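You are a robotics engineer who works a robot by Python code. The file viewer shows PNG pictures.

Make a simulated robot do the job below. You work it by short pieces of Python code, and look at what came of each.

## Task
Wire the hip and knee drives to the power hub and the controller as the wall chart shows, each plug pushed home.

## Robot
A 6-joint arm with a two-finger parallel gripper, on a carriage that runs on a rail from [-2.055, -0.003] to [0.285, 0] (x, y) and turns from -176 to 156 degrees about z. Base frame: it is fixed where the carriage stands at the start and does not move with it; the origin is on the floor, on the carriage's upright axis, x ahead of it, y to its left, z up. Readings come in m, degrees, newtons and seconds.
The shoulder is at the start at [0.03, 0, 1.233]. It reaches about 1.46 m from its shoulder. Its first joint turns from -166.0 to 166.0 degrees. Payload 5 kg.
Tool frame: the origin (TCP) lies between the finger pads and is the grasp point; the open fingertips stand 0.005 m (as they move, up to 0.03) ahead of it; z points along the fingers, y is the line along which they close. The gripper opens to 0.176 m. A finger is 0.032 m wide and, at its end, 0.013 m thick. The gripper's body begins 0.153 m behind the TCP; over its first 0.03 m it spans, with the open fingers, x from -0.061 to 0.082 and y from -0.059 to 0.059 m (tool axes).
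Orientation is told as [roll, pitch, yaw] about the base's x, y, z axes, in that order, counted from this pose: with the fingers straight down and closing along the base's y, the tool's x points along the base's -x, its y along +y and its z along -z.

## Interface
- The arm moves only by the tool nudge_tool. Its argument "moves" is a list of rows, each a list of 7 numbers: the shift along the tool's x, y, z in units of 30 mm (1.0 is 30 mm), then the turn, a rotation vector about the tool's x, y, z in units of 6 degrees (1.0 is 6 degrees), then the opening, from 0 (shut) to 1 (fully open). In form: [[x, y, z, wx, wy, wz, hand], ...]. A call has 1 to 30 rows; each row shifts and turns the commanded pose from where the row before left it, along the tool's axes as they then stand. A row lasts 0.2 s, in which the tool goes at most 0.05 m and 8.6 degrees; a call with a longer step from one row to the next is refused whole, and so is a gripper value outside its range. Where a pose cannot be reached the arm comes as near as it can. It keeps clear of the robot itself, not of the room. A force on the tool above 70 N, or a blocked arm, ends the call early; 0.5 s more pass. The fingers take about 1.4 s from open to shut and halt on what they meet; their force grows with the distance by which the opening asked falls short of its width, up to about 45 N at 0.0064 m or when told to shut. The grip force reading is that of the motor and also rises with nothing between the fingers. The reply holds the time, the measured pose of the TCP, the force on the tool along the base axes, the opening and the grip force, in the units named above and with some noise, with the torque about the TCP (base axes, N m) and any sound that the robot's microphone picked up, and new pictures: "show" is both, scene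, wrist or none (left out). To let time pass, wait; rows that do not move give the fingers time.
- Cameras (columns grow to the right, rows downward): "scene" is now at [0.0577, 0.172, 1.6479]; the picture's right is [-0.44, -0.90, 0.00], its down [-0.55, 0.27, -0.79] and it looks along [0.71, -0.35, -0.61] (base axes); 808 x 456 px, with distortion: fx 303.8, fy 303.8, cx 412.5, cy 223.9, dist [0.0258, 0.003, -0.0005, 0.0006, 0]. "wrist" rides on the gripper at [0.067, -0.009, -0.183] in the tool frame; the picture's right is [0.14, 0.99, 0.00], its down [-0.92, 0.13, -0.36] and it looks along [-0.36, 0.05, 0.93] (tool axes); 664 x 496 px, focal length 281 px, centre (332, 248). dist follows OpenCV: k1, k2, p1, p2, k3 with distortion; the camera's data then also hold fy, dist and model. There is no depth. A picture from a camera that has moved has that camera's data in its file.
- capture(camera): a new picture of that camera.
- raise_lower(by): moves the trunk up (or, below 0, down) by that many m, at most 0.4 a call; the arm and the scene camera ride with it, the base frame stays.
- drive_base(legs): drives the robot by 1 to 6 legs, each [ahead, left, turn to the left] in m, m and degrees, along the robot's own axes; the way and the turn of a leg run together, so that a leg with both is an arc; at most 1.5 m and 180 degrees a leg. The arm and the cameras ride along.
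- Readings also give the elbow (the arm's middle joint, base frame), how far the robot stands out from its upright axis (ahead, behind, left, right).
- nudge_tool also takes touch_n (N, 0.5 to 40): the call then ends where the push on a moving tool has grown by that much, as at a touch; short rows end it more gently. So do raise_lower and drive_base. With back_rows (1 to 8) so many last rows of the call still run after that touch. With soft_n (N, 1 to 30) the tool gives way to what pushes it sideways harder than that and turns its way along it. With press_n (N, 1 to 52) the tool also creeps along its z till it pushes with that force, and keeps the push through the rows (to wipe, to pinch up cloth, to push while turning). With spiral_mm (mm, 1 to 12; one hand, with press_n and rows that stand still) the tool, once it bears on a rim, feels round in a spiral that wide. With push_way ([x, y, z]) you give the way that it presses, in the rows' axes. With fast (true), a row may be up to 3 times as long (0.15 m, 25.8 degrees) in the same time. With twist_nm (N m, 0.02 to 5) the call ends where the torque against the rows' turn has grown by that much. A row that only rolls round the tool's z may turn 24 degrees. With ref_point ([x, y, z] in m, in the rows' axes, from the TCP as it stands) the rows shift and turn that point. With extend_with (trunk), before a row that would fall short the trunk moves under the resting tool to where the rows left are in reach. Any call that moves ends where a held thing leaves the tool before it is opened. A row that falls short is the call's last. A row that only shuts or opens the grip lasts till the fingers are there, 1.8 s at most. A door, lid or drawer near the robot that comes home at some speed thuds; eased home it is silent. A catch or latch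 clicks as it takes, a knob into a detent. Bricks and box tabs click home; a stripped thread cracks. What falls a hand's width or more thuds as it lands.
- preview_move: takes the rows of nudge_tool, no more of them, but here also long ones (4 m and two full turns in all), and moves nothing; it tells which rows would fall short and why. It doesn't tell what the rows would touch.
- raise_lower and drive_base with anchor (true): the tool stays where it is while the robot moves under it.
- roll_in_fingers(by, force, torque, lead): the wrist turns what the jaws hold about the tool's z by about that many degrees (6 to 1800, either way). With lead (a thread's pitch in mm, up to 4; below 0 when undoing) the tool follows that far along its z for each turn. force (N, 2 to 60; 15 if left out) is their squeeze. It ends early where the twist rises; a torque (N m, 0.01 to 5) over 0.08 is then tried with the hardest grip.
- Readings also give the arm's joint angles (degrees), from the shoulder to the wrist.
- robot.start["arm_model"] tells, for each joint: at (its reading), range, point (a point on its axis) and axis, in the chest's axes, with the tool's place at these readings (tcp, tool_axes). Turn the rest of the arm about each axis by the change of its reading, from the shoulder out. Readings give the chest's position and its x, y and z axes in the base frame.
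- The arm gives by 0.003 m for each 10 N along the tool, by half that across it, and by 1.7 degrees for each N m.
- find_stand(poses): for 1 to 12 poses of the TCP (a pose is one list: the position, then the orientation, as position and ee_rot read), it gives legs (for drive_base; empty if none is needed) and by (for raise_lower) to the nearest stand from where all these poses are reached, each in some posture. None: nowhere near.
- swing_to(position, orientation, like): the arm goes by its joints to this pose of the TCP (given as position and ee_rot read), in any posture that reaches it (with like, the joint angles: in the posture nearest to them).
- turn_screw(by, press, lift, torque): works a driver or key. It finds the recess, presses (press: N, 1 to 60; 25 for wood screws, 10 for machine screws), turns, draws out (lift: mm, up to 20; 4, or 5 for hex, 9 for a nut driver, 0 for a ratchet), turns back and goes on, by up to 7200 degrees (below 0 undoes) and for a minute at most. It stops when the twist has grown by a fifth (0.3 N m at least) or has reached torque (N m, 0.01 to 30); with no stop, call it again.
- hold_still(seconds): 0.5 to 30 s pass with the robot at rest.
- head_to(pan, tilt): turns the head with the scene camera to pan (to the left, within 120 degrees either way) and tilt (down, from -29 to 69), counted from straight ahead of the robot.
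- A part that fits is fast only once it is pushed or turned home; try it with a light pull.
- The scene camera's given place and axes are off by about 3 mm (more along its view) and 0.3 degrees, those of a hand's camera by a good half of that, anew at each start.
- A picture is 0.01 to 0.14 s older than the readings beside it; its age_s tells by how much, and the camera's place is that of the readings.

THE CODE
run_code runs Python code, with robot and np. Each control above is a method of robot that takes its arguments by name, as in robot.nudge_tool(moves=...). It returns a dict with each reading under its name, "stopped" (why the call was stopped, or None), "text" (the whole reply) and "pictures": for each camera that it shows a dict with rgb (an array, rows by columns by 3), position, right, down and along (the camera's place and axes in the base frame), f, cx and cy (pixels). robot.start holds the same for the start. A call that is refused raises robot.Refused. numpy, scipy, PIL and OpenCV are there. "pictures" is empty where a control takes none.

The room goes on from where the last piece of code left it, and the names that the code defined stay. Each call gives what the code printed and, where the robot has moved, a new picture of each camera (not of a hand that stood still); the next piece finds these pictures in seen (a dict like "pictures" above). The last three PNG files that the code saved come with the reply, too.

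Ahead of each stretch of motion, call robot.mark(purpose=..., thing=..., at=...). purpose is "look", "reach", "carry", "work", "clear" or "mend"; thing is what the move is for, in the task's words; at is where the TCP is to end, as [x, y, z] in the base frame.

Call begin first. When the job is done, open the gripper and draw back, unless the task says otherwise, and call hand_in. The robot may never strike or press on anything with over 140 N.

Request:
begin()

```text
The code runs in /workdir/runs/start0.
t: 0.0
position: [0.468, -0.6494, 1.1497]
ee_rot: [-0.1, 0.0, 0.1]
force: [0.3, -0.6, 1.0]
moment: [0.02, -0.05, 0.0]
finger_gap: 0.1763
gripper_force: 0.1
joint angles: [56.0, 33.3, 0.0, 96.7, 0.0, 50.0, -56.0]
elbow: [0.2491, -0.3258, 1.7533]
trunk travel left (down, up): [-0.2, 0.15]
robot x, y, heading: [0.0019, 0.0038, -0.1]
stands out: [0.537, 2.285, 0.359, 0.769]
chest position: [-0.0003, -0.0001, 1.232]
chest axes: [[1.0, 0.0, 0.0], [0.0, 1.0, 0.0], [0.0, 0.0, 1.0]]
head pan, tilt: [-26.1, 37.6]
at 0 s; pictures: scene, wrist
```

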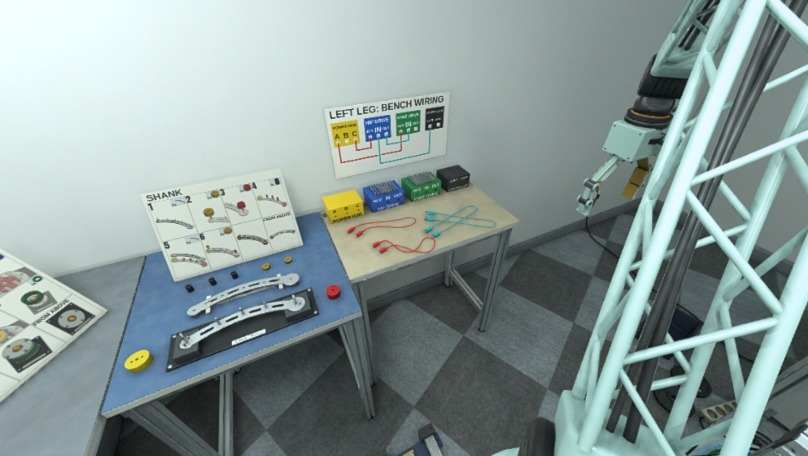

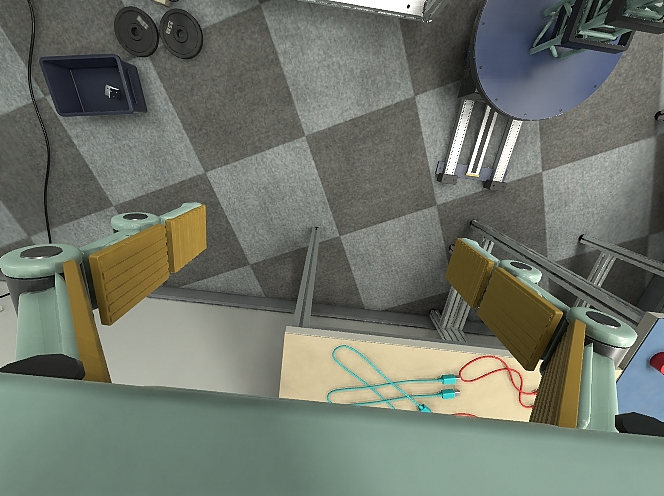

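```python
from PIL import Image
import cv2, json
st=robot.start
print({k:v for k,v in st.items() if k not in('pictures','text')})
for k,p in st['pictures'].items():
    print(k,{a:b for a,b in p.items() if a!='rgb'})
def crop(img,x0,y0,x1,y1,s,name):
    im=Image.fromarray(img[y0:y1,x0:x1]).resize(((x1-x0)*s,(y1-y0)*s),Image.BICUBIC); im.save(name)
im=st['pictures']['scene']['rgb']
crop(im,310,80,470,190,7,'a.png')
crop(im,310,150,530,290,5,'b.png')
```

```text
{'stopped': None, 't': 0.0, 'position': [0.468, -0.6494, 1.1497], 'ee_rot': [-0.1, 0.0, 0.1], 'force': [0.3, -0.6, 1.0], 'moment': [0.02, -0.05, 0.0], 'finger_gap': 0.1763, 'gripper_force': 0.1, 'joint angles': [56.0, 33.3, 0.0, 96.7, 0.0, 50.0, -56.0], 'elbow': [0.2491, -0.3258, 1.7533], 'trunk travel left (down, up)': [-0.2, 0.15], 'robot x, y, heading': [0.0019, 0.0038, -0.1], 'stands out': [0.537, 2.285, 0.359, 0.769], 'chest position': [-0.0003, -0.0001, 1.232], 'chest axes': [[1.0, 0.0, 0.0], [0.0, 1.0, 0.0], [0.0, 0.0, 1.0]], 'head pan, tilt': [-26.1, 37.6], 'arm_model': {'at': [55.98, 33.28, 0.0, 96.74, 0.0, 49.97, -55.98], 'range': [[-164.0, 164.0], [-84.0, 118.0], [0.0, 0.0], [2.0, 147.0], [-164.0, 164.0], [-115.0, 115.0], [-172.0, 172.0]], 'point': [[0.03, 0.0, -0.178], [0.03, 0.0, 0.0], [0.0898, -0.0887, 0.1629], [0.2505, -0.3267, 0.5183], [0.3312, -0.4462, 0.456], [0.4682, -0.6492, 0.2503], [0.4682, -0.6492, 0.1803]], 'axis': [[0.0, 0.0, -1.0], [0.8289, 0.5594, 0.0], [0.0, 0.0, 0.0], [0.8289, 0.5594, 0.0], [0.4284, -0.6347, -0.6431], [0.8289, 0.5595, 0.0], [0.0, -0.0001, -1.0]], 'slides': [False, False, False, False, False, False, False], 'tcp': [0.4682, -0.6493, -0.0827], 'tool_axes': [[-1.0, 0.0, 0.0], [0.0, 1.0, -0.0001], [0.0, -0.0001, -1.0]]}}
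scene {'position': array([0.0577, 0.172 , 1.6479]), 'right': array([-0.4393, -0.8983,  0.    ]), 'down': array([-0.5482,  0.2681, -0.7922]), 'along': array([ 0.7117, -0.348 , -0.6103]), 'f': 303.8, 'cx': 412.5, 'cy': 223.9, 'fy': 303.8, 'dist': array([ 0.0258,  0.003 , -0.0005,  0.0006,  0.    ]), 'model': 'radial', 'age_s': 0.02}
wrist {'position': array([ 0.4001, -0.6578,  1.3322]), 'right': array([-0.1381,  0.9904, -0.0011]), 'down': array([0.9224, 0.1291, 0.3641]), 'along': array([ 0.3607,  0.0493, -0.9314]), 'f': 280.6, 'cx': 332.0, 'cy': 248.0, 'age_s': 0.025}
at 0 s; pictures: a.png, b.png
```

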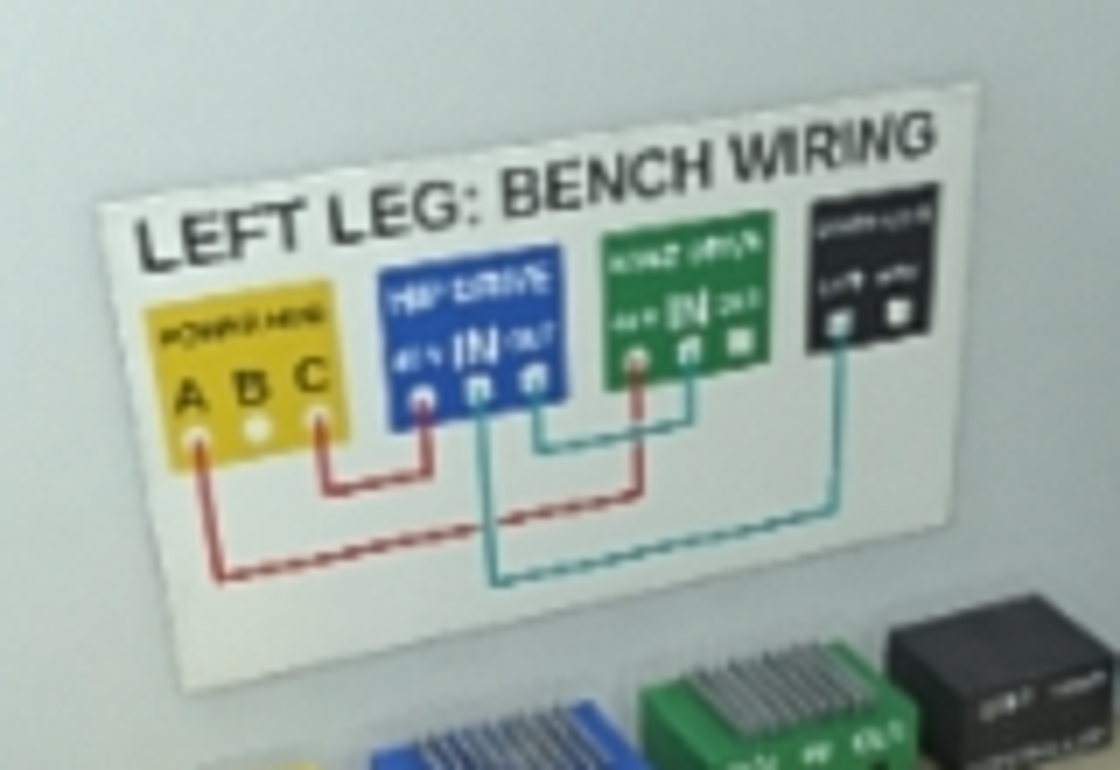

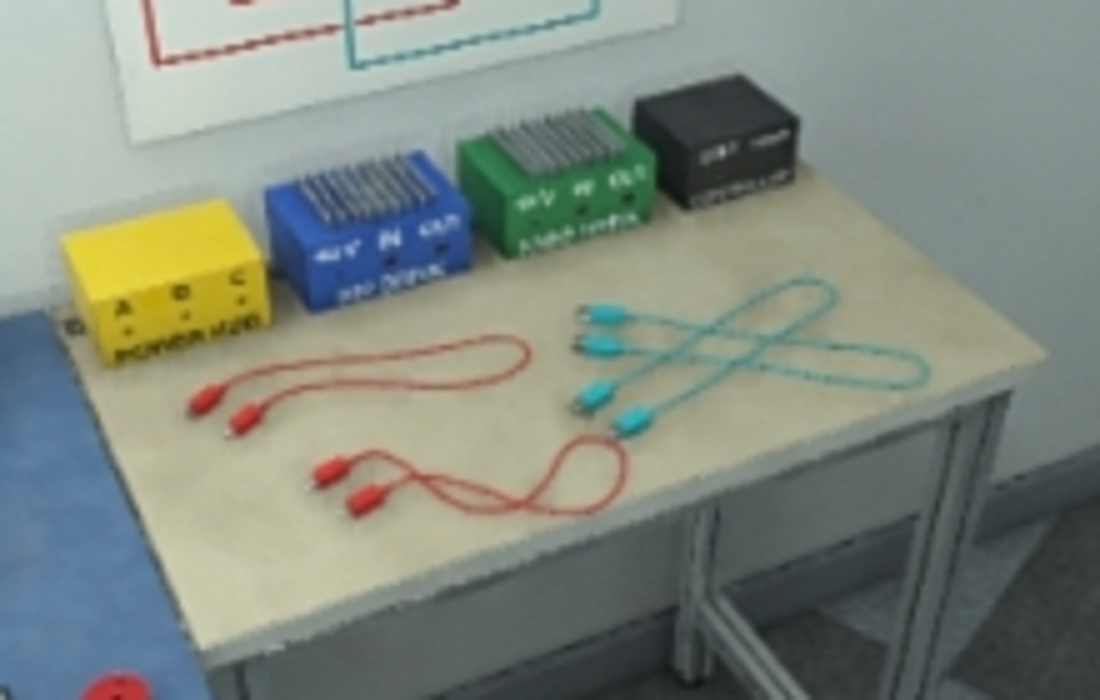

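```python
from scipy.spatial.transform import Rotation as Rot
def ray(p,u,v):
    if 'dist' in p and p.get('dist') is not None:
        K=np.array([[p['f'],0,p['cx']],[0,p.get('fy',p['f']),p['cy']],[0,0,1]])
        x,y=cv2.undistortPoints(np.array([[[u,v]]],float),K,np.array(p['dist']))[0,0]
    else:
        x=(u-p['cx'])/p['f'];y=(v-p['cy'])/p['f']
    d=np.array(p['right'])*x+np.array(p['down'])*y+np.array(p['along'])
    return np.array(p['position']),d/np.linalg.norm(d)
def proj(p,P):
    P=np.atleast_2d(P)-np.array(p['position'])
    c=np.stack([P@p['right'],P@p['down'],P@p['along']],1)
    if 'dist' in p and p.get('dist') is not None:
        K=np.array([[p['f'],0,p['cx']],[0,p.get('fy',p['f']),p['cy']],[0,0,1]])
        return cv2.projectPoints(c,np.zeros(3),np.zeros(3),K,np.array(p['dist']))[0][:,0]
    return np.stack([c[:,0]/c[:,2]*p['f']+p['cx'],c[:,1]/c[:,2]*p['f']+p['cy']],1)
def onplane(p,u,v,val,ax=2):
    o,d=ray(p,u,v); return o+d*(val-o[ax])/d[ax]
def tri(obs):
    A=np.zeros((3,3));b=np.zeros(3)
    rs=[ray(*o) for o in obs]
    for o,d in rs:
        M=np.eye(3)-np.outer(d,d);A+=M;b+=M@o
    X=np.linalg.solve(A,b)
    return X,[float(np.linalg.norm(np.cross(X-o,d))) for o,d in rs]
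def avg(cam,n=8):
    ps=[robot.capture(camera=cam)['pictures'][cam] for i in range(n)]
    p=dict(ps[-1]); p['rgb']=np.clip(np.mean([q['rgb'].astype(float) for q in ps],0)+.5,0,255).astype(np.uint8)
    for k in('position','right','down','along'): p[k]=np.mean([q[k] for q in ps],0)
    return p
np.set_printoptions(precision=4,suppress=True)
S0=avg('scene');W0=avg('wrist')
crop(S0['rgb'],310,150,530,290,5,'a.png')
crop(W0['rgb'],270,300,570,440,4,'b.png')
crop(S0['rgb'],320,85,460,175,8,'c.png')
```

```text
at 0 s; pictures: a.png, b.png, c.png
```

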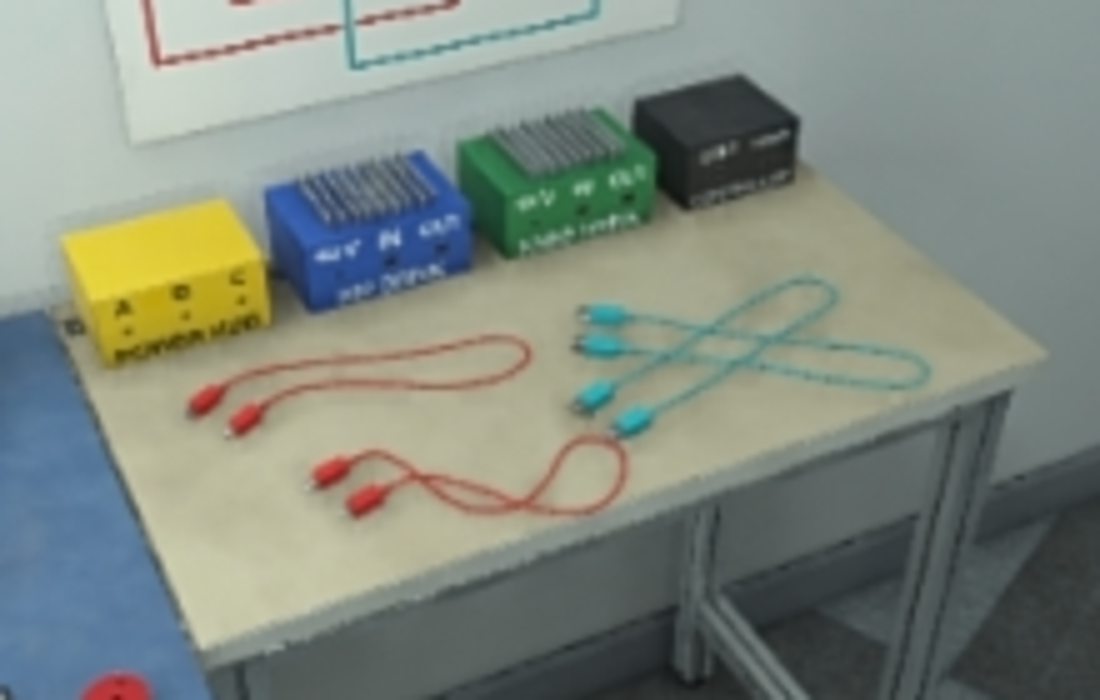

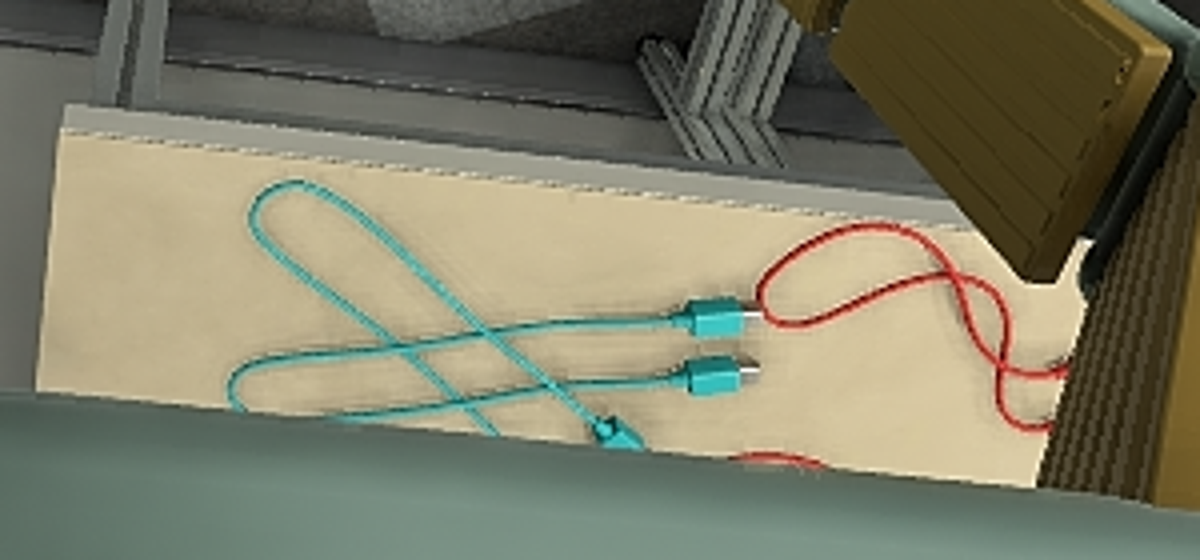

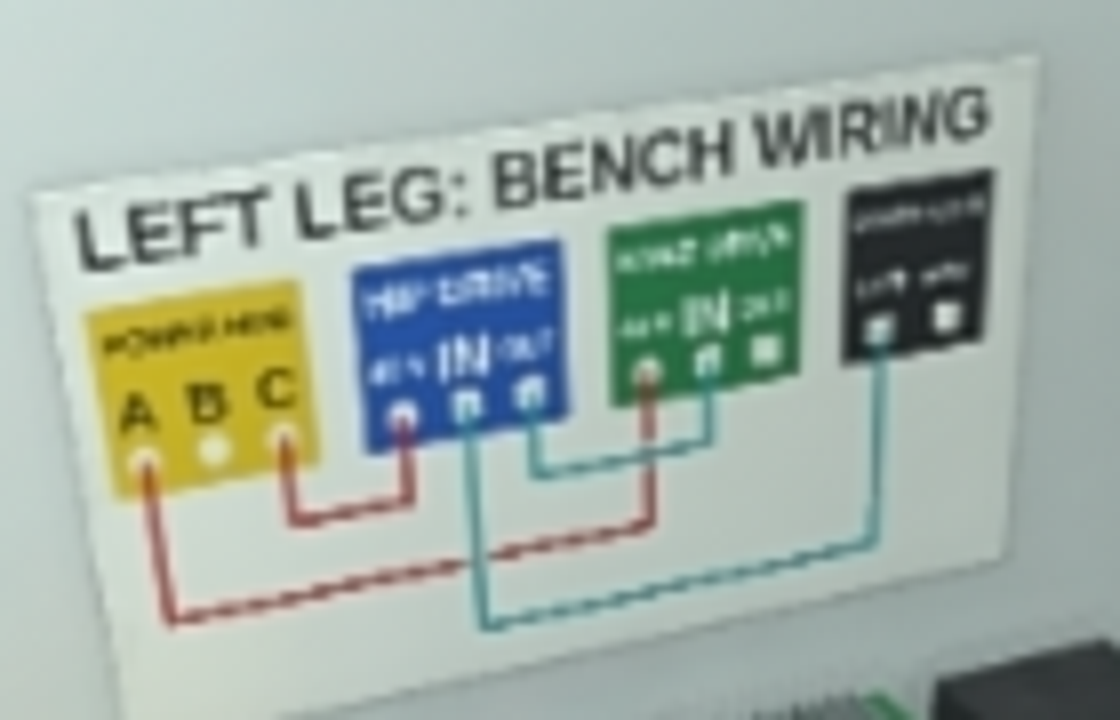

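```python
s=lambda x,y:(S0,x/5+310,y/5+150)
w=lambda x,y:(W0,x/4+270,y/4+300)
for a,b in [((1046,352),(62,130)),((633,421),(717,316)),((594,395),(713,376)),((931,371),(270,195))]:
    print(tri([s(*a),w(*b)]))
```

```text
(array([ 0.7928, -0.7016,  0.8549]), [0.006668780850309275, 0.0066687808503094114])
(array([ 0.8613, -0.3315,  0.8618]), [0.005951458759248041, 0.005951458759248036])
(array([ 0.9063, -0.32  ,  0.8605]), [0.005835667721480811, 0.005835667721480906])
(array([ 0.8102, -0.5896,  0.8626]), [0.004476735327939795, 0.004476735327939846])
at 0 s; pictures: none, as the robot has not moved
```

```python
ZT=0.853
for n,a in dict(c_fr=(1046,352),c_fl=(203,655),c_bl=(50,305),y_bl=(104,366),y_br=(271,324),b_bl=(311,311),b_br=(470,270),g_bl=(507,258),g_br=(652,220),k_bl=(686,210),k_br=(794,180)).items():
    print(n,onplane(*s(*a),ZT))
for n,a in dict(r1a=(207,400),r1b=(246,419),r2a=(330,472),r2b=(366,500),t1a=(604,314),t1b=(602,346),t2a=(594,395),t2b=(633,421)).items():
    print(n,onplane(*s(*a),ZT+.008))
# top-down rectified
def rect(p,x0,x1,y0,y1,z,res=0.001):
    xs=np.arange(x1,x0,-res);ys=np.arange(y1,y0,-res)
    X,Y=np.meshgrid(xs,ys,indexing='ij')
    P=np.stack([X.ravel(),Y.ravel(),np.full(X.size,z)],1)
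    uv=proj(p,P).reshape(X.shape+(2,)).astype(np.float32)-0.5
    return cv2.remap(p['rgb'],uv[...,0],uv[...,1],cv2.INTER_CUBIC)
R=rect(S0,0.7,1.4,-0.8,0.2,ZT+.003)
Image.fromarray(R).save('a.png')
```

```text
c_fr [ 0.8037 -0.7076  0.853 ]
c_fl [0.7889 0.0517 0.853 ]
c_bl [1.2545 0.053  0.853 ]
y_bl [1.1431 0.0317 0.853 ]
y_br [ 1.139 -0.117  0.853]
b_bl [ 1.1422 -0.1559  0.853 ]
b_br [ 1.1394 -0.3126  0.853 ]
g_bl [ 1.1425 -0.3526  0.853 ]
g_br [ 1.1406 -0.51    0.853 ]
k_bl [ 1.1419 -0.5497  0.853 ]
k_br [ 1.1432 -0.6787  0.853 ]
r1a [ 1.0491 -0.0317  0.861 ]
r1b [ 1.0113 -0.0528  0.861 ]
r2a [ 0.9202 -0.0912  0.861 ]
r2b [ 0.8778 -0.1045  0.861 ]
t1a [ 1.0123 -0.3855  0.861 ]
t1b [ 0.9712 -0.361   0.861 ]
t2a [ 0.9144 -0.3223  0.861 ]
t2b [ 0.8707 -0.3345  0.861 ]
at 0 s; pictures: a.png
```

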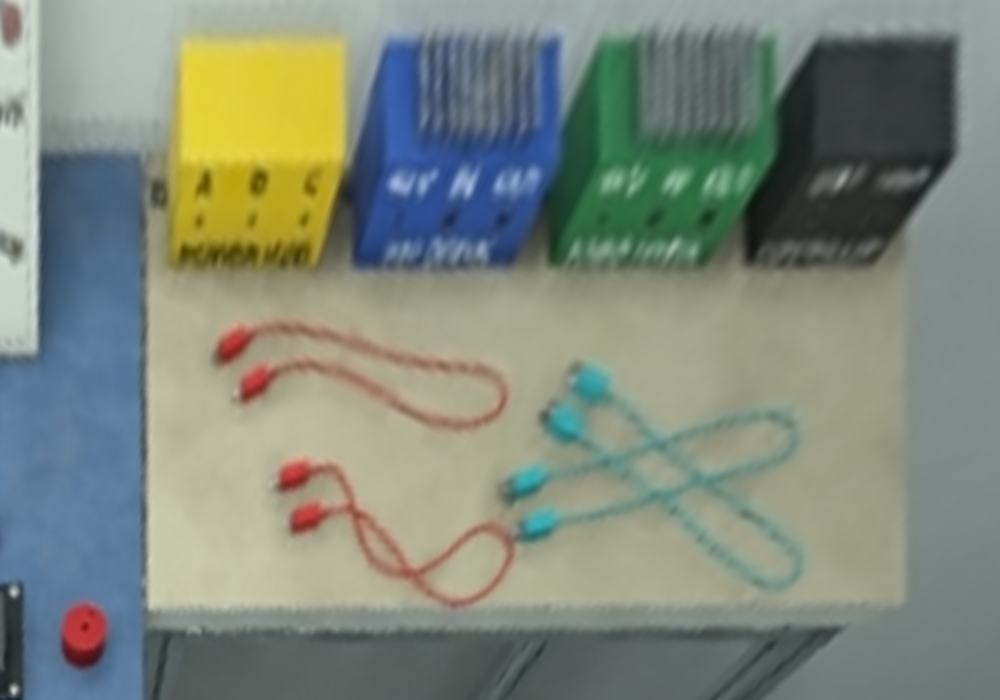

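```python
print('blue table corner',onplane(S0,360,315,0.853),onplane(S0,102,415,0.853))
print('leg foot',onplane(S0,373,416,0.0),onplane(S0,372,384,0.0))
poses=[[1.10,0.005,0.91,0,-20,0],[1.10,-0.6,0.91,0,-20,0],[1.05,-0.03,0.88,0,-20,125],[0.87,-0.335,0.88,0,-20,110],[1.012,-0.385,0.88,0,-20,50],[0.878,-0.1,0.88,0,-20,110],[1.08,-0.6,1.0,0,-20,0],[1.05,-0.03,1.0,0,-20,125]]
r=robot.find_stand(poses=poses);print(r)
def face_rect(p,xf,y0,y1,z0,z1,res=0.0005):
    ys=np.arange(y1,y0,-res);zs=np.arange(z1,z0,-res)
    Z,Y=np.meshgrid(zs,ys,indexing='ij')
    P=np.stack([np.full(Y.size,xf),Y.ravel(),Z.ravel()],1)
    uv=proj(p,P).reshape(Y.shape+(2,)).astype(np.float32)-0.5
    return cv2.remap(p['rgb'],uv[...,0],uv[...,1],cv2.INTER_CUBIC)
Image.fromarray(face_rect(S0,1.141,-0.72,0.08,0.83,0.98)).save('a.png')
crop(W0['rgb'],0,180,260,400,4,'b.png')
crop(W0['rgb'],420,220,664,440,4,'c.png')
```

```text
blue table corner [0.6426 0.0661 0.853 ] [0.6494 0.6819 0.853 ]
leg foot [0.6909 0.0762 0.    ] [0.8342 0.0295 0.    ]
{'stopped': None, 'text': 'legs: [[0.2808, 0.0004, 0.0]]\nby: 0.0', 'legs': [[0.2808, 0.0004, 0.0]], 'by': 0.0, 'pictures': {}}
at 0 s; pictures: scene, wrist, a.png, b.png, c.png
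```

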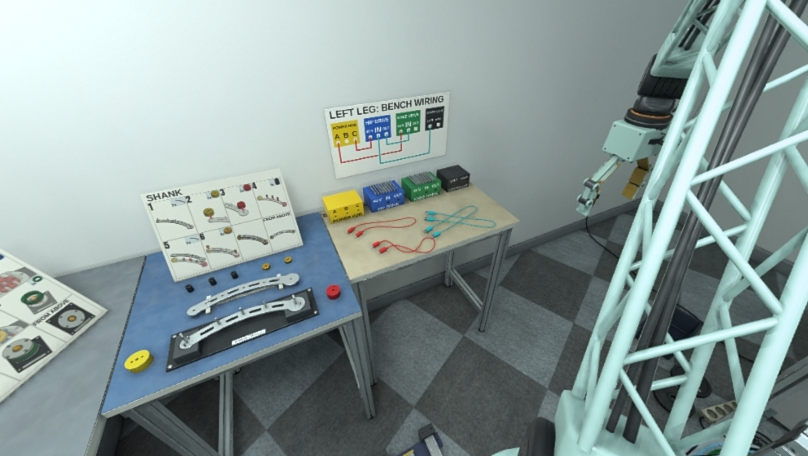

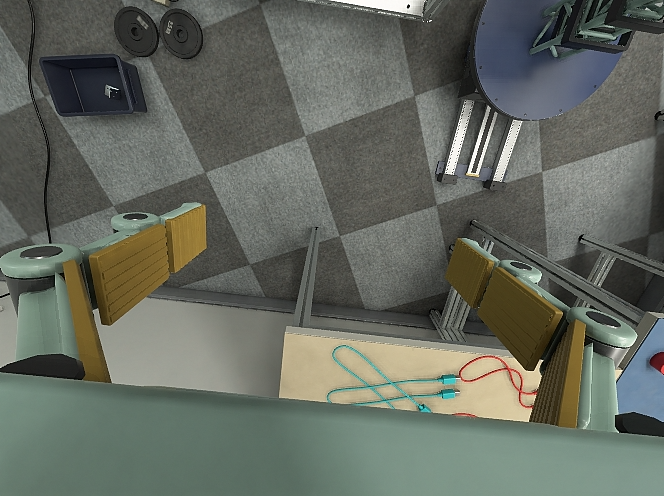

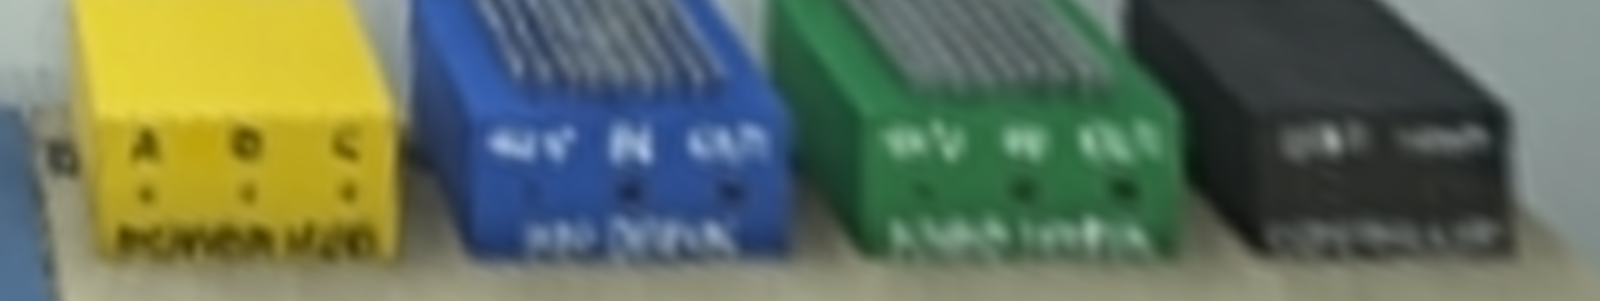

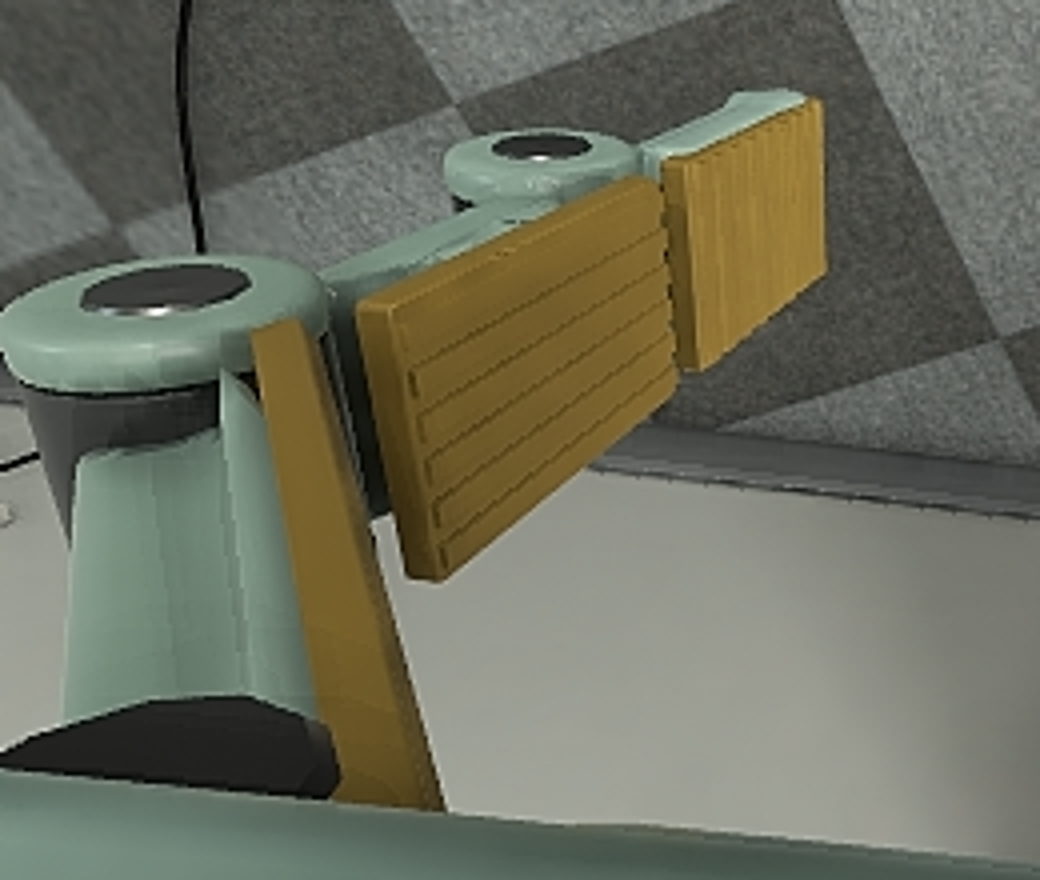

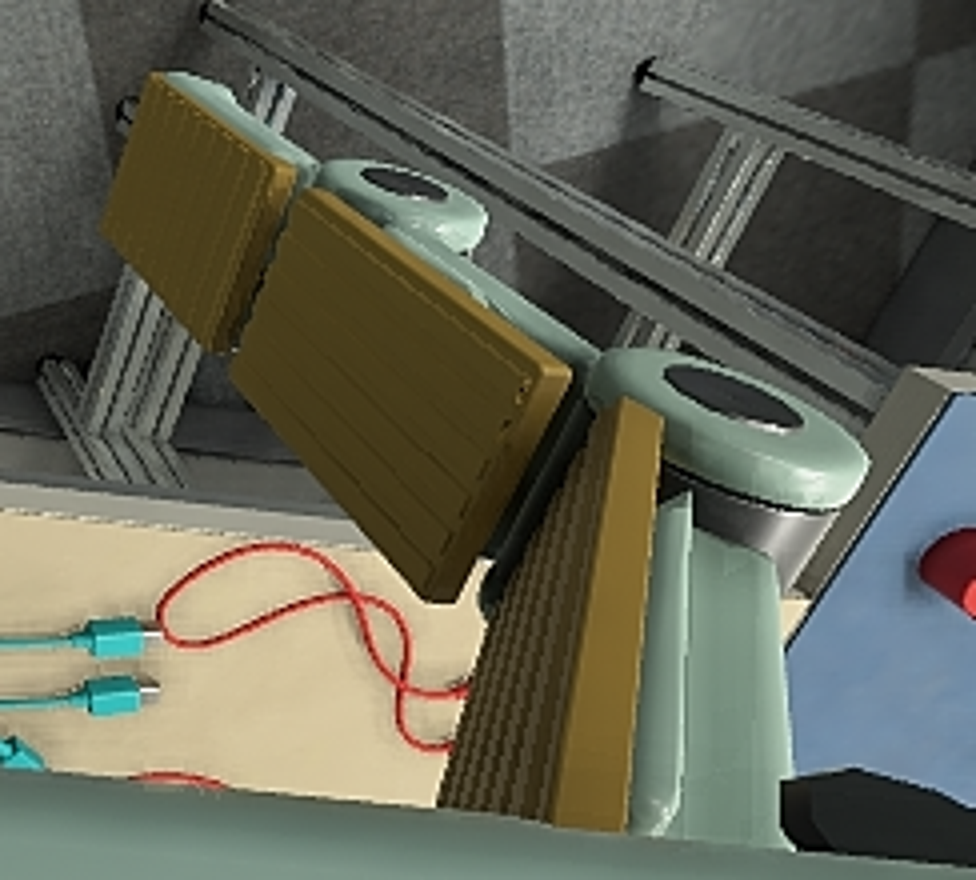

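```python
AM=st['arm_model']
R0=np.diag([-1.,1,-1])
def Rfrom(e): return Rot.from_euler('xyz',e,degrees=True).as_matrix()@R0
def efrom(R): return Rot.from_matrix(R@R0.T).as_euler('xyz',degrees=True)
def fk(q,chest=np.array([0,0,1.232]),Rc=np.eye(3)):
    R=np.eye(3);t=np.zeros(3);pts=[]
    for i in range(7):
        p=np.array(AM['point'][i]);pts.append(Rc@(R@p+t)+chest)
        a=np.array(AM['axis'][i])
        if np.linalg.norm(a)<.5: continue
        Ri=Rot.from_rotvec(a/np.linalg.norm(a)*np.radians(q[i]-AM['at'][i])).as_matrix()
        t=t+R@(p-Ri@p);R=R@Ri
    return Rc@(R@np.array(AM['tcp'])+t)+chest,Rc@R@np.array(AM['tool_axes']).T,pts
from scipy.optimize import least_squares
def ik(P,R,q0,chest):
    def f(q):
        p,Rr,_=fk(q,chest);return np.r_[(p-P)*10,Rot.from_matrix(Rr@R.T).as_rotvec(),q[2]*1e-3]
    s_=least_squares(f,np.array(q0,float));return s_.x,np.linalg.norm(s_.fun)
for cx in (0.2,0.28):
  print(cx)
  for p in poses:
    q,e=ik(np.array(p[:3]),Rfrom(p[3:]),[20,50,0,60,0,50,-20-p[5]],np.array([cx,0,1.232]));print(p,np.round(q),round(e,3))
```

```text
0.2
[1.1, 0.005, 0.91, 0, -20, 0] [ -0.  48.   0. 106.  -1.   5.   2.] 0.0
[1.1, -0.6, 0.91, 0, -20, 0] [ 38.  61.  -0.  72.  23.  33. -56.] 0.0
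[1.05, -0.03, 0.88, 0, -20, 125] [   8.   58.    0.   85.   18.   53. -146.] 0.0
[0.87, -0.335, 0.88, 0, -20, 110] [  33.   53.   -0.   98.   17.   46. -157.] 0.0
[1.012, -0.385, 0.88, 0, -20, 50] [  34.   55.    0.   92.   36.   36. -113.] 0.0
[0.878, -0.1, 0.88, 0, -20, 110] [  17.   49.    0.  112.   29.   35. -153.] 0.0
[1.08, -0.6, 1.0, 0, -20, 0] [ 39.  54.   0.  74.  21.  37. -54.] 0.0
[1.05, -0.03, 1.0, 0, -20, 125] [   8.   50.    0.   85.   17.   60. -143.] 0.0
0.28
[1.1, 0.005, 0.91, 0, -20, 0] [ -0.  45.   0. 117.   3.  -3.  -3.] 0.0
[1.1, -0.6, 0.91, 0, -20, 0] [ 42.  56.   0.  83.  29.  28. -66.] 0.0
[1.05, -0.03, 0.88, 0, -20, 125] [   9.   53.    0.   98.   21.   45. -150.] 0.0
[0.87, -0.335, 0.88, 0, -20, 110] [  36.   50.   -0.  108.   17.   40. -161.] 0.0
[1.012, -0.385, 0.88, 0, -20, 50] [  37.   52.   -0.  102.   41.   31. -123.] 0.0
[0.878, -0.1, 0.88, 0, -20, 110] [  19.   47.    0.  122.   34.   29. -161.] 0.0
[1.08, -0.6, 1.0, 0, -20, 0] [ 42.  50.  -0.  85.  26.  32. -63.] 0.0
[1.05, -0.03, 1.0, 0, -20, 125] [   9.   45.   -0.   97.   18.   53. -147.] 0.0
at 0 s; pictures: none, as the robot has not moved
```

```python
for cx in (0.1,0.15,0.2,0.25):
 for cz in (1.232,1.13,1.04):
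  Q=[]
  for p in poses:
    q,e=ik(np.array(p[:3]),Rfrom(p[3:]),[20,50,0,60,0,50,-20-p[5]],np.array([cx,0,cz]));Q.append(np.r_[q,e])
  Q=np.array(Q);print(cx,cz,'q4',Q[:,3].min().round(),'q6',Q[:,5].min().round(),'q7',Q[:,6].min().round(),'err',Q[:,7].max().round(3))
```

```text
0.1 1.232 q4 53.0 q6 15.0 q7 -151.0 err 0.0
0.1 1.13 q4 52.0 q6 22.0 q7 -149.0 err 0.0
0.1 1.04 q4 47.0 q6 30.0 q7 -147.0 err 0.0
0.15 1.232 q4 63.0 q6 10.0 q7 -154.0 err 0.0
0.15 1.13 q4 62.0 q6 18.0 q7 -151.0 err 0.0
0.15 1.04 q4 58.0 q6 25.0 q7 -149.0 err 0.0
0.2 1.232 q4 72.0 q6 5.0 q7 -157.0 err 0.0
0.2 1.13 q4 71.0 q6 13.0 q7 -154.0 err 0.0
0.2 1.04 q4 67.0 q6 22.0 q7 -152.0 err 0.0
0.25 1.232 q4 79.0 q6 0.0 q7 -160.0 err 0.0
0.25 1.13 q4 78.0 q6 9.0 q7 -157.0 err 0.0
0.25 1.04 q4 75.0 q6 18.0 q7 -154.0 err 0.0
at 0 s; pictures: none, as the robot has not moved
```

```python
robot.mark(purpose="reach",thing="teal lead's plug",at=[0.668,-0.649,1.15])
r=robot.drive_base(legs=[[0.2,0,0]]);print(r['text'])
S1=avg('scene',4);W1=avg('wrist',4)
r=robot.raise_lower(by=-0.17,anchor=True);print(r['text'])
S2=avg('scene');W2=avg('wrist')
Image.fromarray(rect(S2,0.7,1.4,-0.8,0.2,ZT+.003)).save('a.png')
Image.fromarray(face_rect(S2,1.141,-0.72,0.08,0.83,0.98)).save('b.png')
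Image.fromarray(face_rect(S2,1.26,-0.72,0.0,0.98,1.35,0.0006)).save('c.png')
```

```text
t: 1.8
position: [0.6659, -0.6504, 1.1496]
ee_rot: [-0.1, 0.0, 0.1]
force: [-0.2, -0.1, -1.0]
moment: [-0.01, 0.04, -0.01]
finger_gap: 0.1763
gripper_force: 0.0
joint angles: [56.0, 33.3, 0.0, 96.7, -0.1, 50.0, -56.0]
elbow: [0.449, -0.327, 1.7527]
trunk travel left (down, up): [-0.2, 0.15]
robot x, y, heading: [0.1946, -0.0016, 0.3]
stands out: [0.537, 2.483, 0.359, 0.769]
chest position: [0.198, 0.001, 1.2329]
chest axes: [[1.0, 0.0001, 0.0], [-0.0001, 1.0, 0.0], [0.0, 0.0, 1.0]]
head pan, tilt: [-26.1, 37.6]
t: 5.0
position: [0.6664, -0.6486, 1.1516]
ee_rot: [-0.1, 0.0, 0.1]
force: [-0.1, -0.5, 0.5]
moment: [-0.04, -0.03, 0.03]
finger_gap: 0.1763
gripper_force: 0.2
joint angles: [56.0, 26.7, 0.0, 85.9, 0.0, 67.4, -56.0]
elbow: [0.4131, -0.2753, 1.6252]
trunk travel left (down, up): [-0.03, 0.32]
robot x, y, heading: [0.2005, 0.0008, -0.0]
stands out: [0.533, 2.484, 0.359, 0.769]
chest position: [0.1973, 0.0009, 1.0629]
chest axes: [[1.0, 0.0001, 0.0001], [-0.0001, 1.0, -0.0001], [-0.0001, 0.0001, 1.0]]
head pan, tilt: [-26.1, 37.6]
at 5 s; pictures: scene, wrist, a.png, b.png, c.png
```

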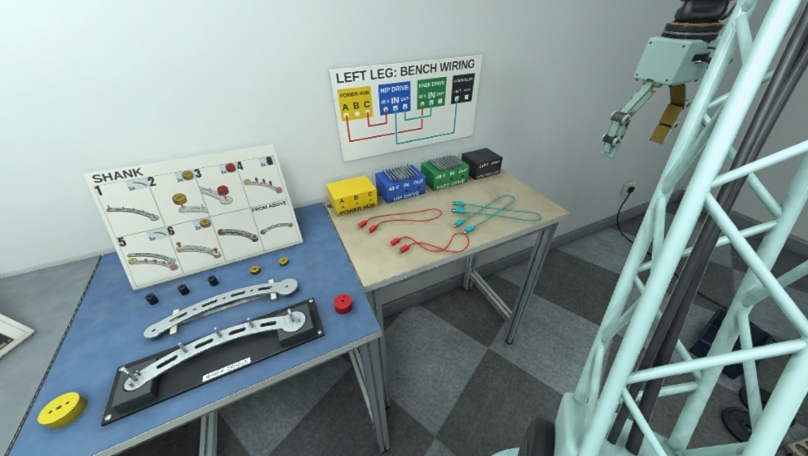

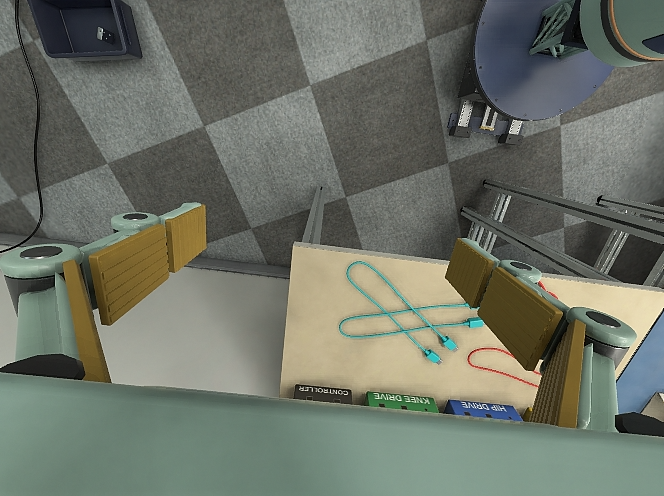

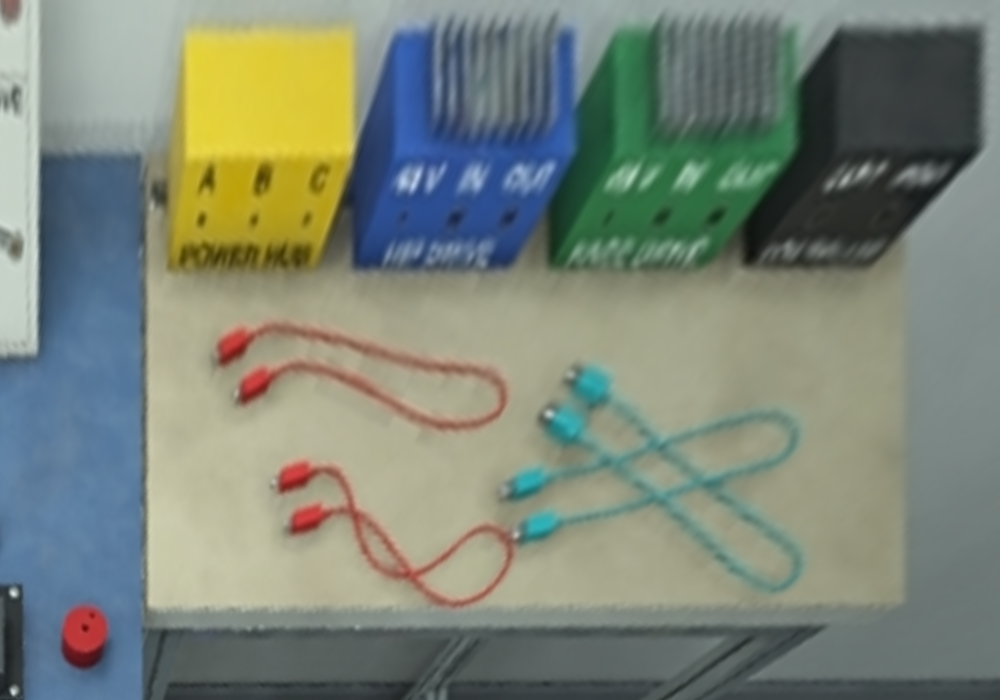

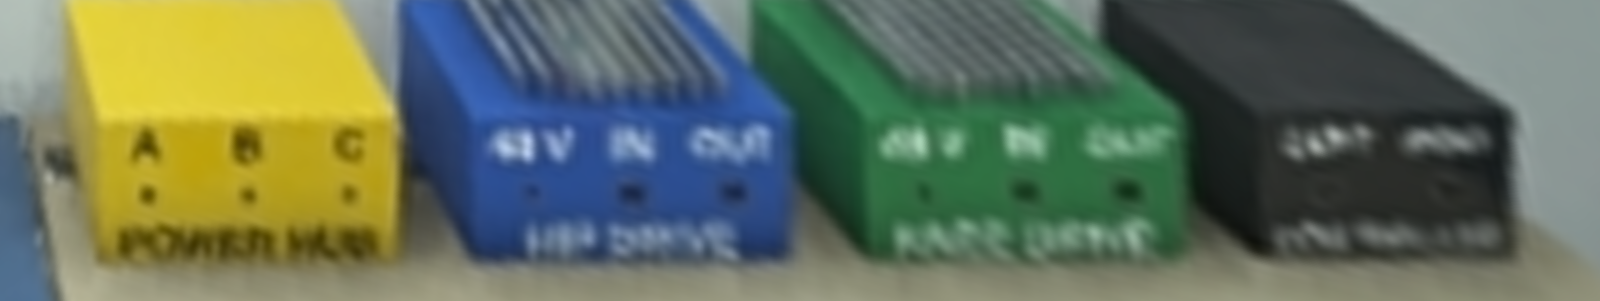

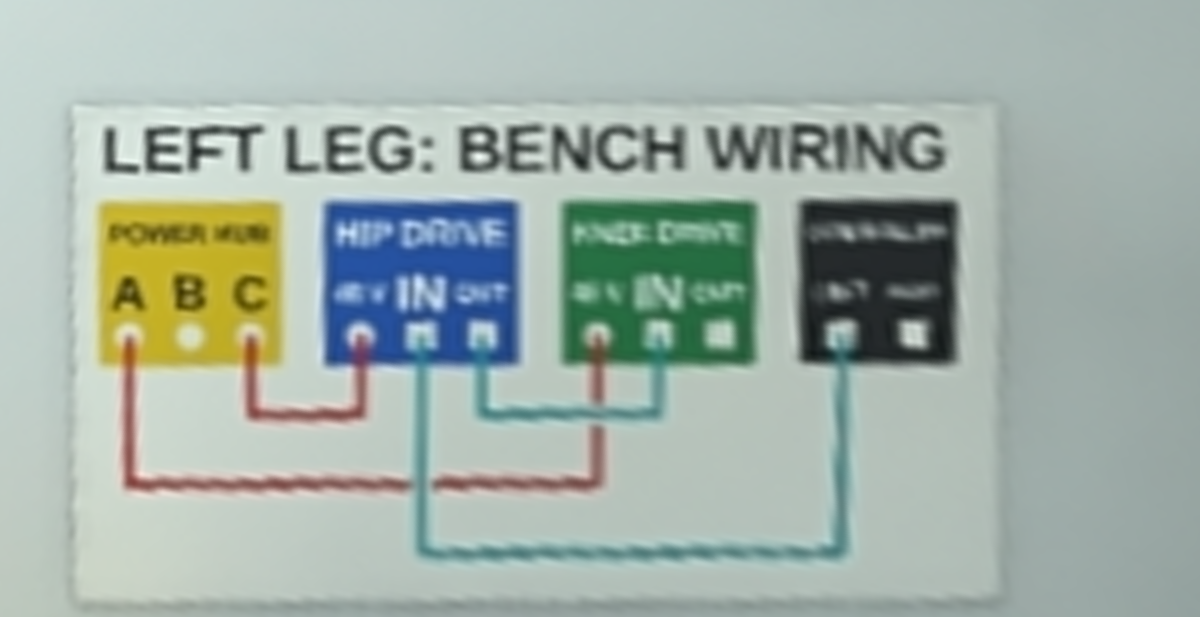

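```python
crop(W2['rgb'],325,250,505,385,7,'a.png')
crop(W1['rgb'],325,250,505,385,7,'b.png')
crop(W0['rgb'],320,335,480,415,8,'c.png')
```

```text
at 5 s; pictures: a.png, b.png, c.png
```

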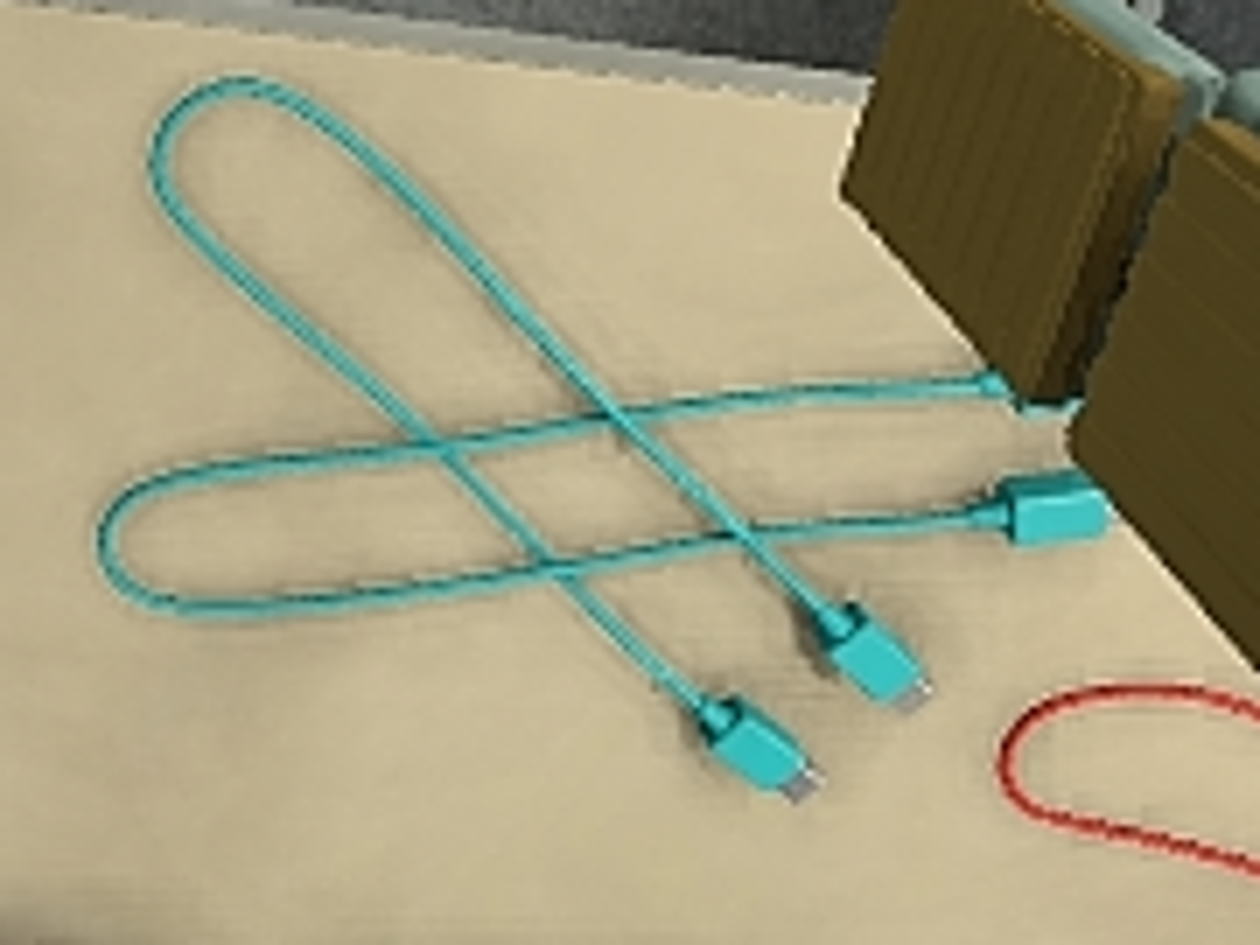

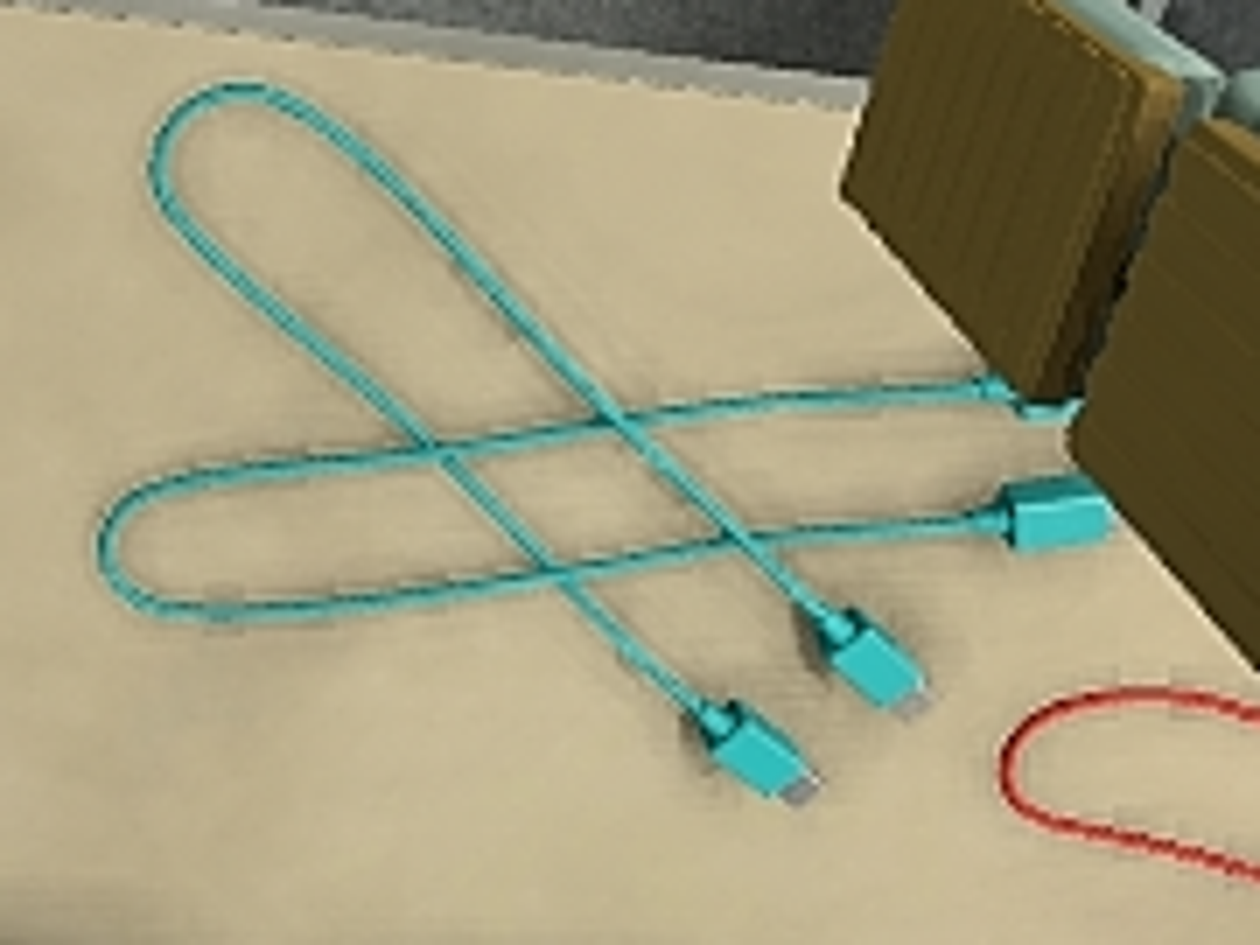

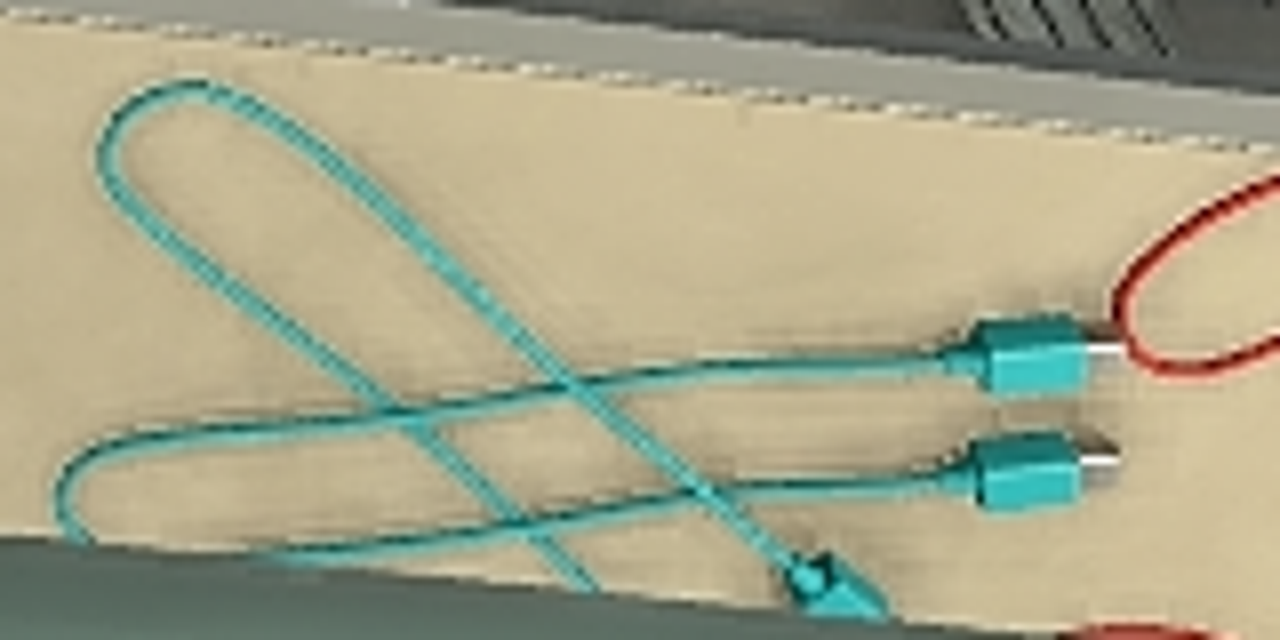

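```python
from scipy.spatial.transform import Slerp
from scipy.interpolate import PchipInterpolator
LAST=r
HAND=1.0
def pose(r=None):
    r=r or LAST
    return np.array(r['position']),Rfrom(r['ee_rot'])
def plan(wps,vmax=0.04,wmax=7.0,start=None,hand0=None,nmin=2,ease=True):
    # wps: list of (P,R,hand); smooth path through them
    P0,Rs=start or pose(); h0=HAND if hand0 is None else hand0
    Ps=[P0]+[np.array(w_[0],float) for w_ in wps];RR=[Rs]+[w_[1] for w_ in wps];H=[h0]+[w_[2] for w_ in wps]
    T=[0]
    for i in range(1,len(Ps)):
        a=np.degrees(Rot.from_matrix(RR[i-1].T@RR[i]).magnitude())
        T.append(T[-1]+max(np.linalg.norm(Ps[i]-Ps[i-1])/vmax,a/wmax,abs(H[i]-H[i-1])*7,0.2))
    fp=PchipInterpolator(T,np.array(Ps));fh=PchipInterpolator(T,H)
    rv=np.array([Rot.from_matrix(R_@Rs.T).as_rotvec() for R_ in RR]);fr=PchipInterpolator(T,rv)
    n=max(nmin,int(np.ceil(T[-1]))+(2 if ease else 0))
    while True:
        wgt=np.ones(n)
        if ease and n>=4: wgt[0]=wgt[-1]=0.4; wgt[1]=wgt[-2]=0.8
        ts=np.cumsum(wgt)/wgt.sum()*T[-1]
        rows=[];Pp,Rp=P0,Rs;ok=True
        for t in ts:
            t=min(t,T[-1]);P=fp(t);R=Rot.from_rotvec(fr(t)).as_matrix()@Rs
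            d=Rp.T@(P-Pp);a=np.degrees(Rot.from_matrix(Rp.T@R).as_rotvec())
            if np.linalg.norm(d)>0.049 or np.linalg.norm(a)>8.4: ok=False
            rows.append([*(d/0.03),*(a/6),float(np.clip(fh(t),0,1))]);Pp,Rp=P,R
        if ok: return [[float(x) for x in row] for row in rows]
        n+=1
def brief(r):
    print({k:r.get(k) for k in('t','position','ee_rot','force','moment','finger_gap','gripper_force','stopped')},'q',r.get('joint angles'))
    for l in r['text'].split('\n'):
        if l.split(':')[0] not in('t','position','ee_rot','force','moment','finger_gap','gripper_force','joint angles','elbow','trunk travel left (down, up)','robot x, y, heading','stands out','chest position','chest axes','head pan, tilt'): print('  >>',l)
def run(rows,**kw):
    global LAST,HAND
    for i in range(0,len(rows),30):
        LAST=robot.nudge_tool(moves=rows[i:i+30],**kw);HAND=rows[i:i+30][-1][6]
        brief(LAST)
        if LAST['stopped']: break
    return LAST
def go(wps,vmax=0.04,wmax=7.0,nmin=2,ease=True,**kw):
    return run(plan(wps,vmax,wmax,nmin=nmin,ease=ease),**kw)
rows=plan([([0.87,-0.47,1.03],Rfrom([0,-20,22]),0.55)])
print(len(rows),robot.preview_move(moves=rows)['text'])
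robot.mark(purpose="reach",thing="teal lead's plug",at=[0.87,-0.47,1.03])
run(rows)
W3=avg('wrist')
Image.fromarray(W3['rgb'][::-1,::-1]).resize((1328,992),Image.BICUBIC).save('a.png')
```

```text
10 every row is in reach
{'t': 8.1, 'position': [0.8686, -0.4706, 1.029], 'ee_rot': [0.1, -20.0, 21.7], 'force': [0.0, -0.3, 0.7], 'moment': [-0.02, -0.04, 0.0], 'finger_gap': 0.0967, 'gripper_force': 0.0, 'stopped': None} q [43.8, 28.8, 0.0, 101.2, 26.4, 44.8, -83.6]
  >> joints allow a turn about the tool's z of: [250.0, -90.0]
at 8 s; pictures: scene, wrist, a.png
```

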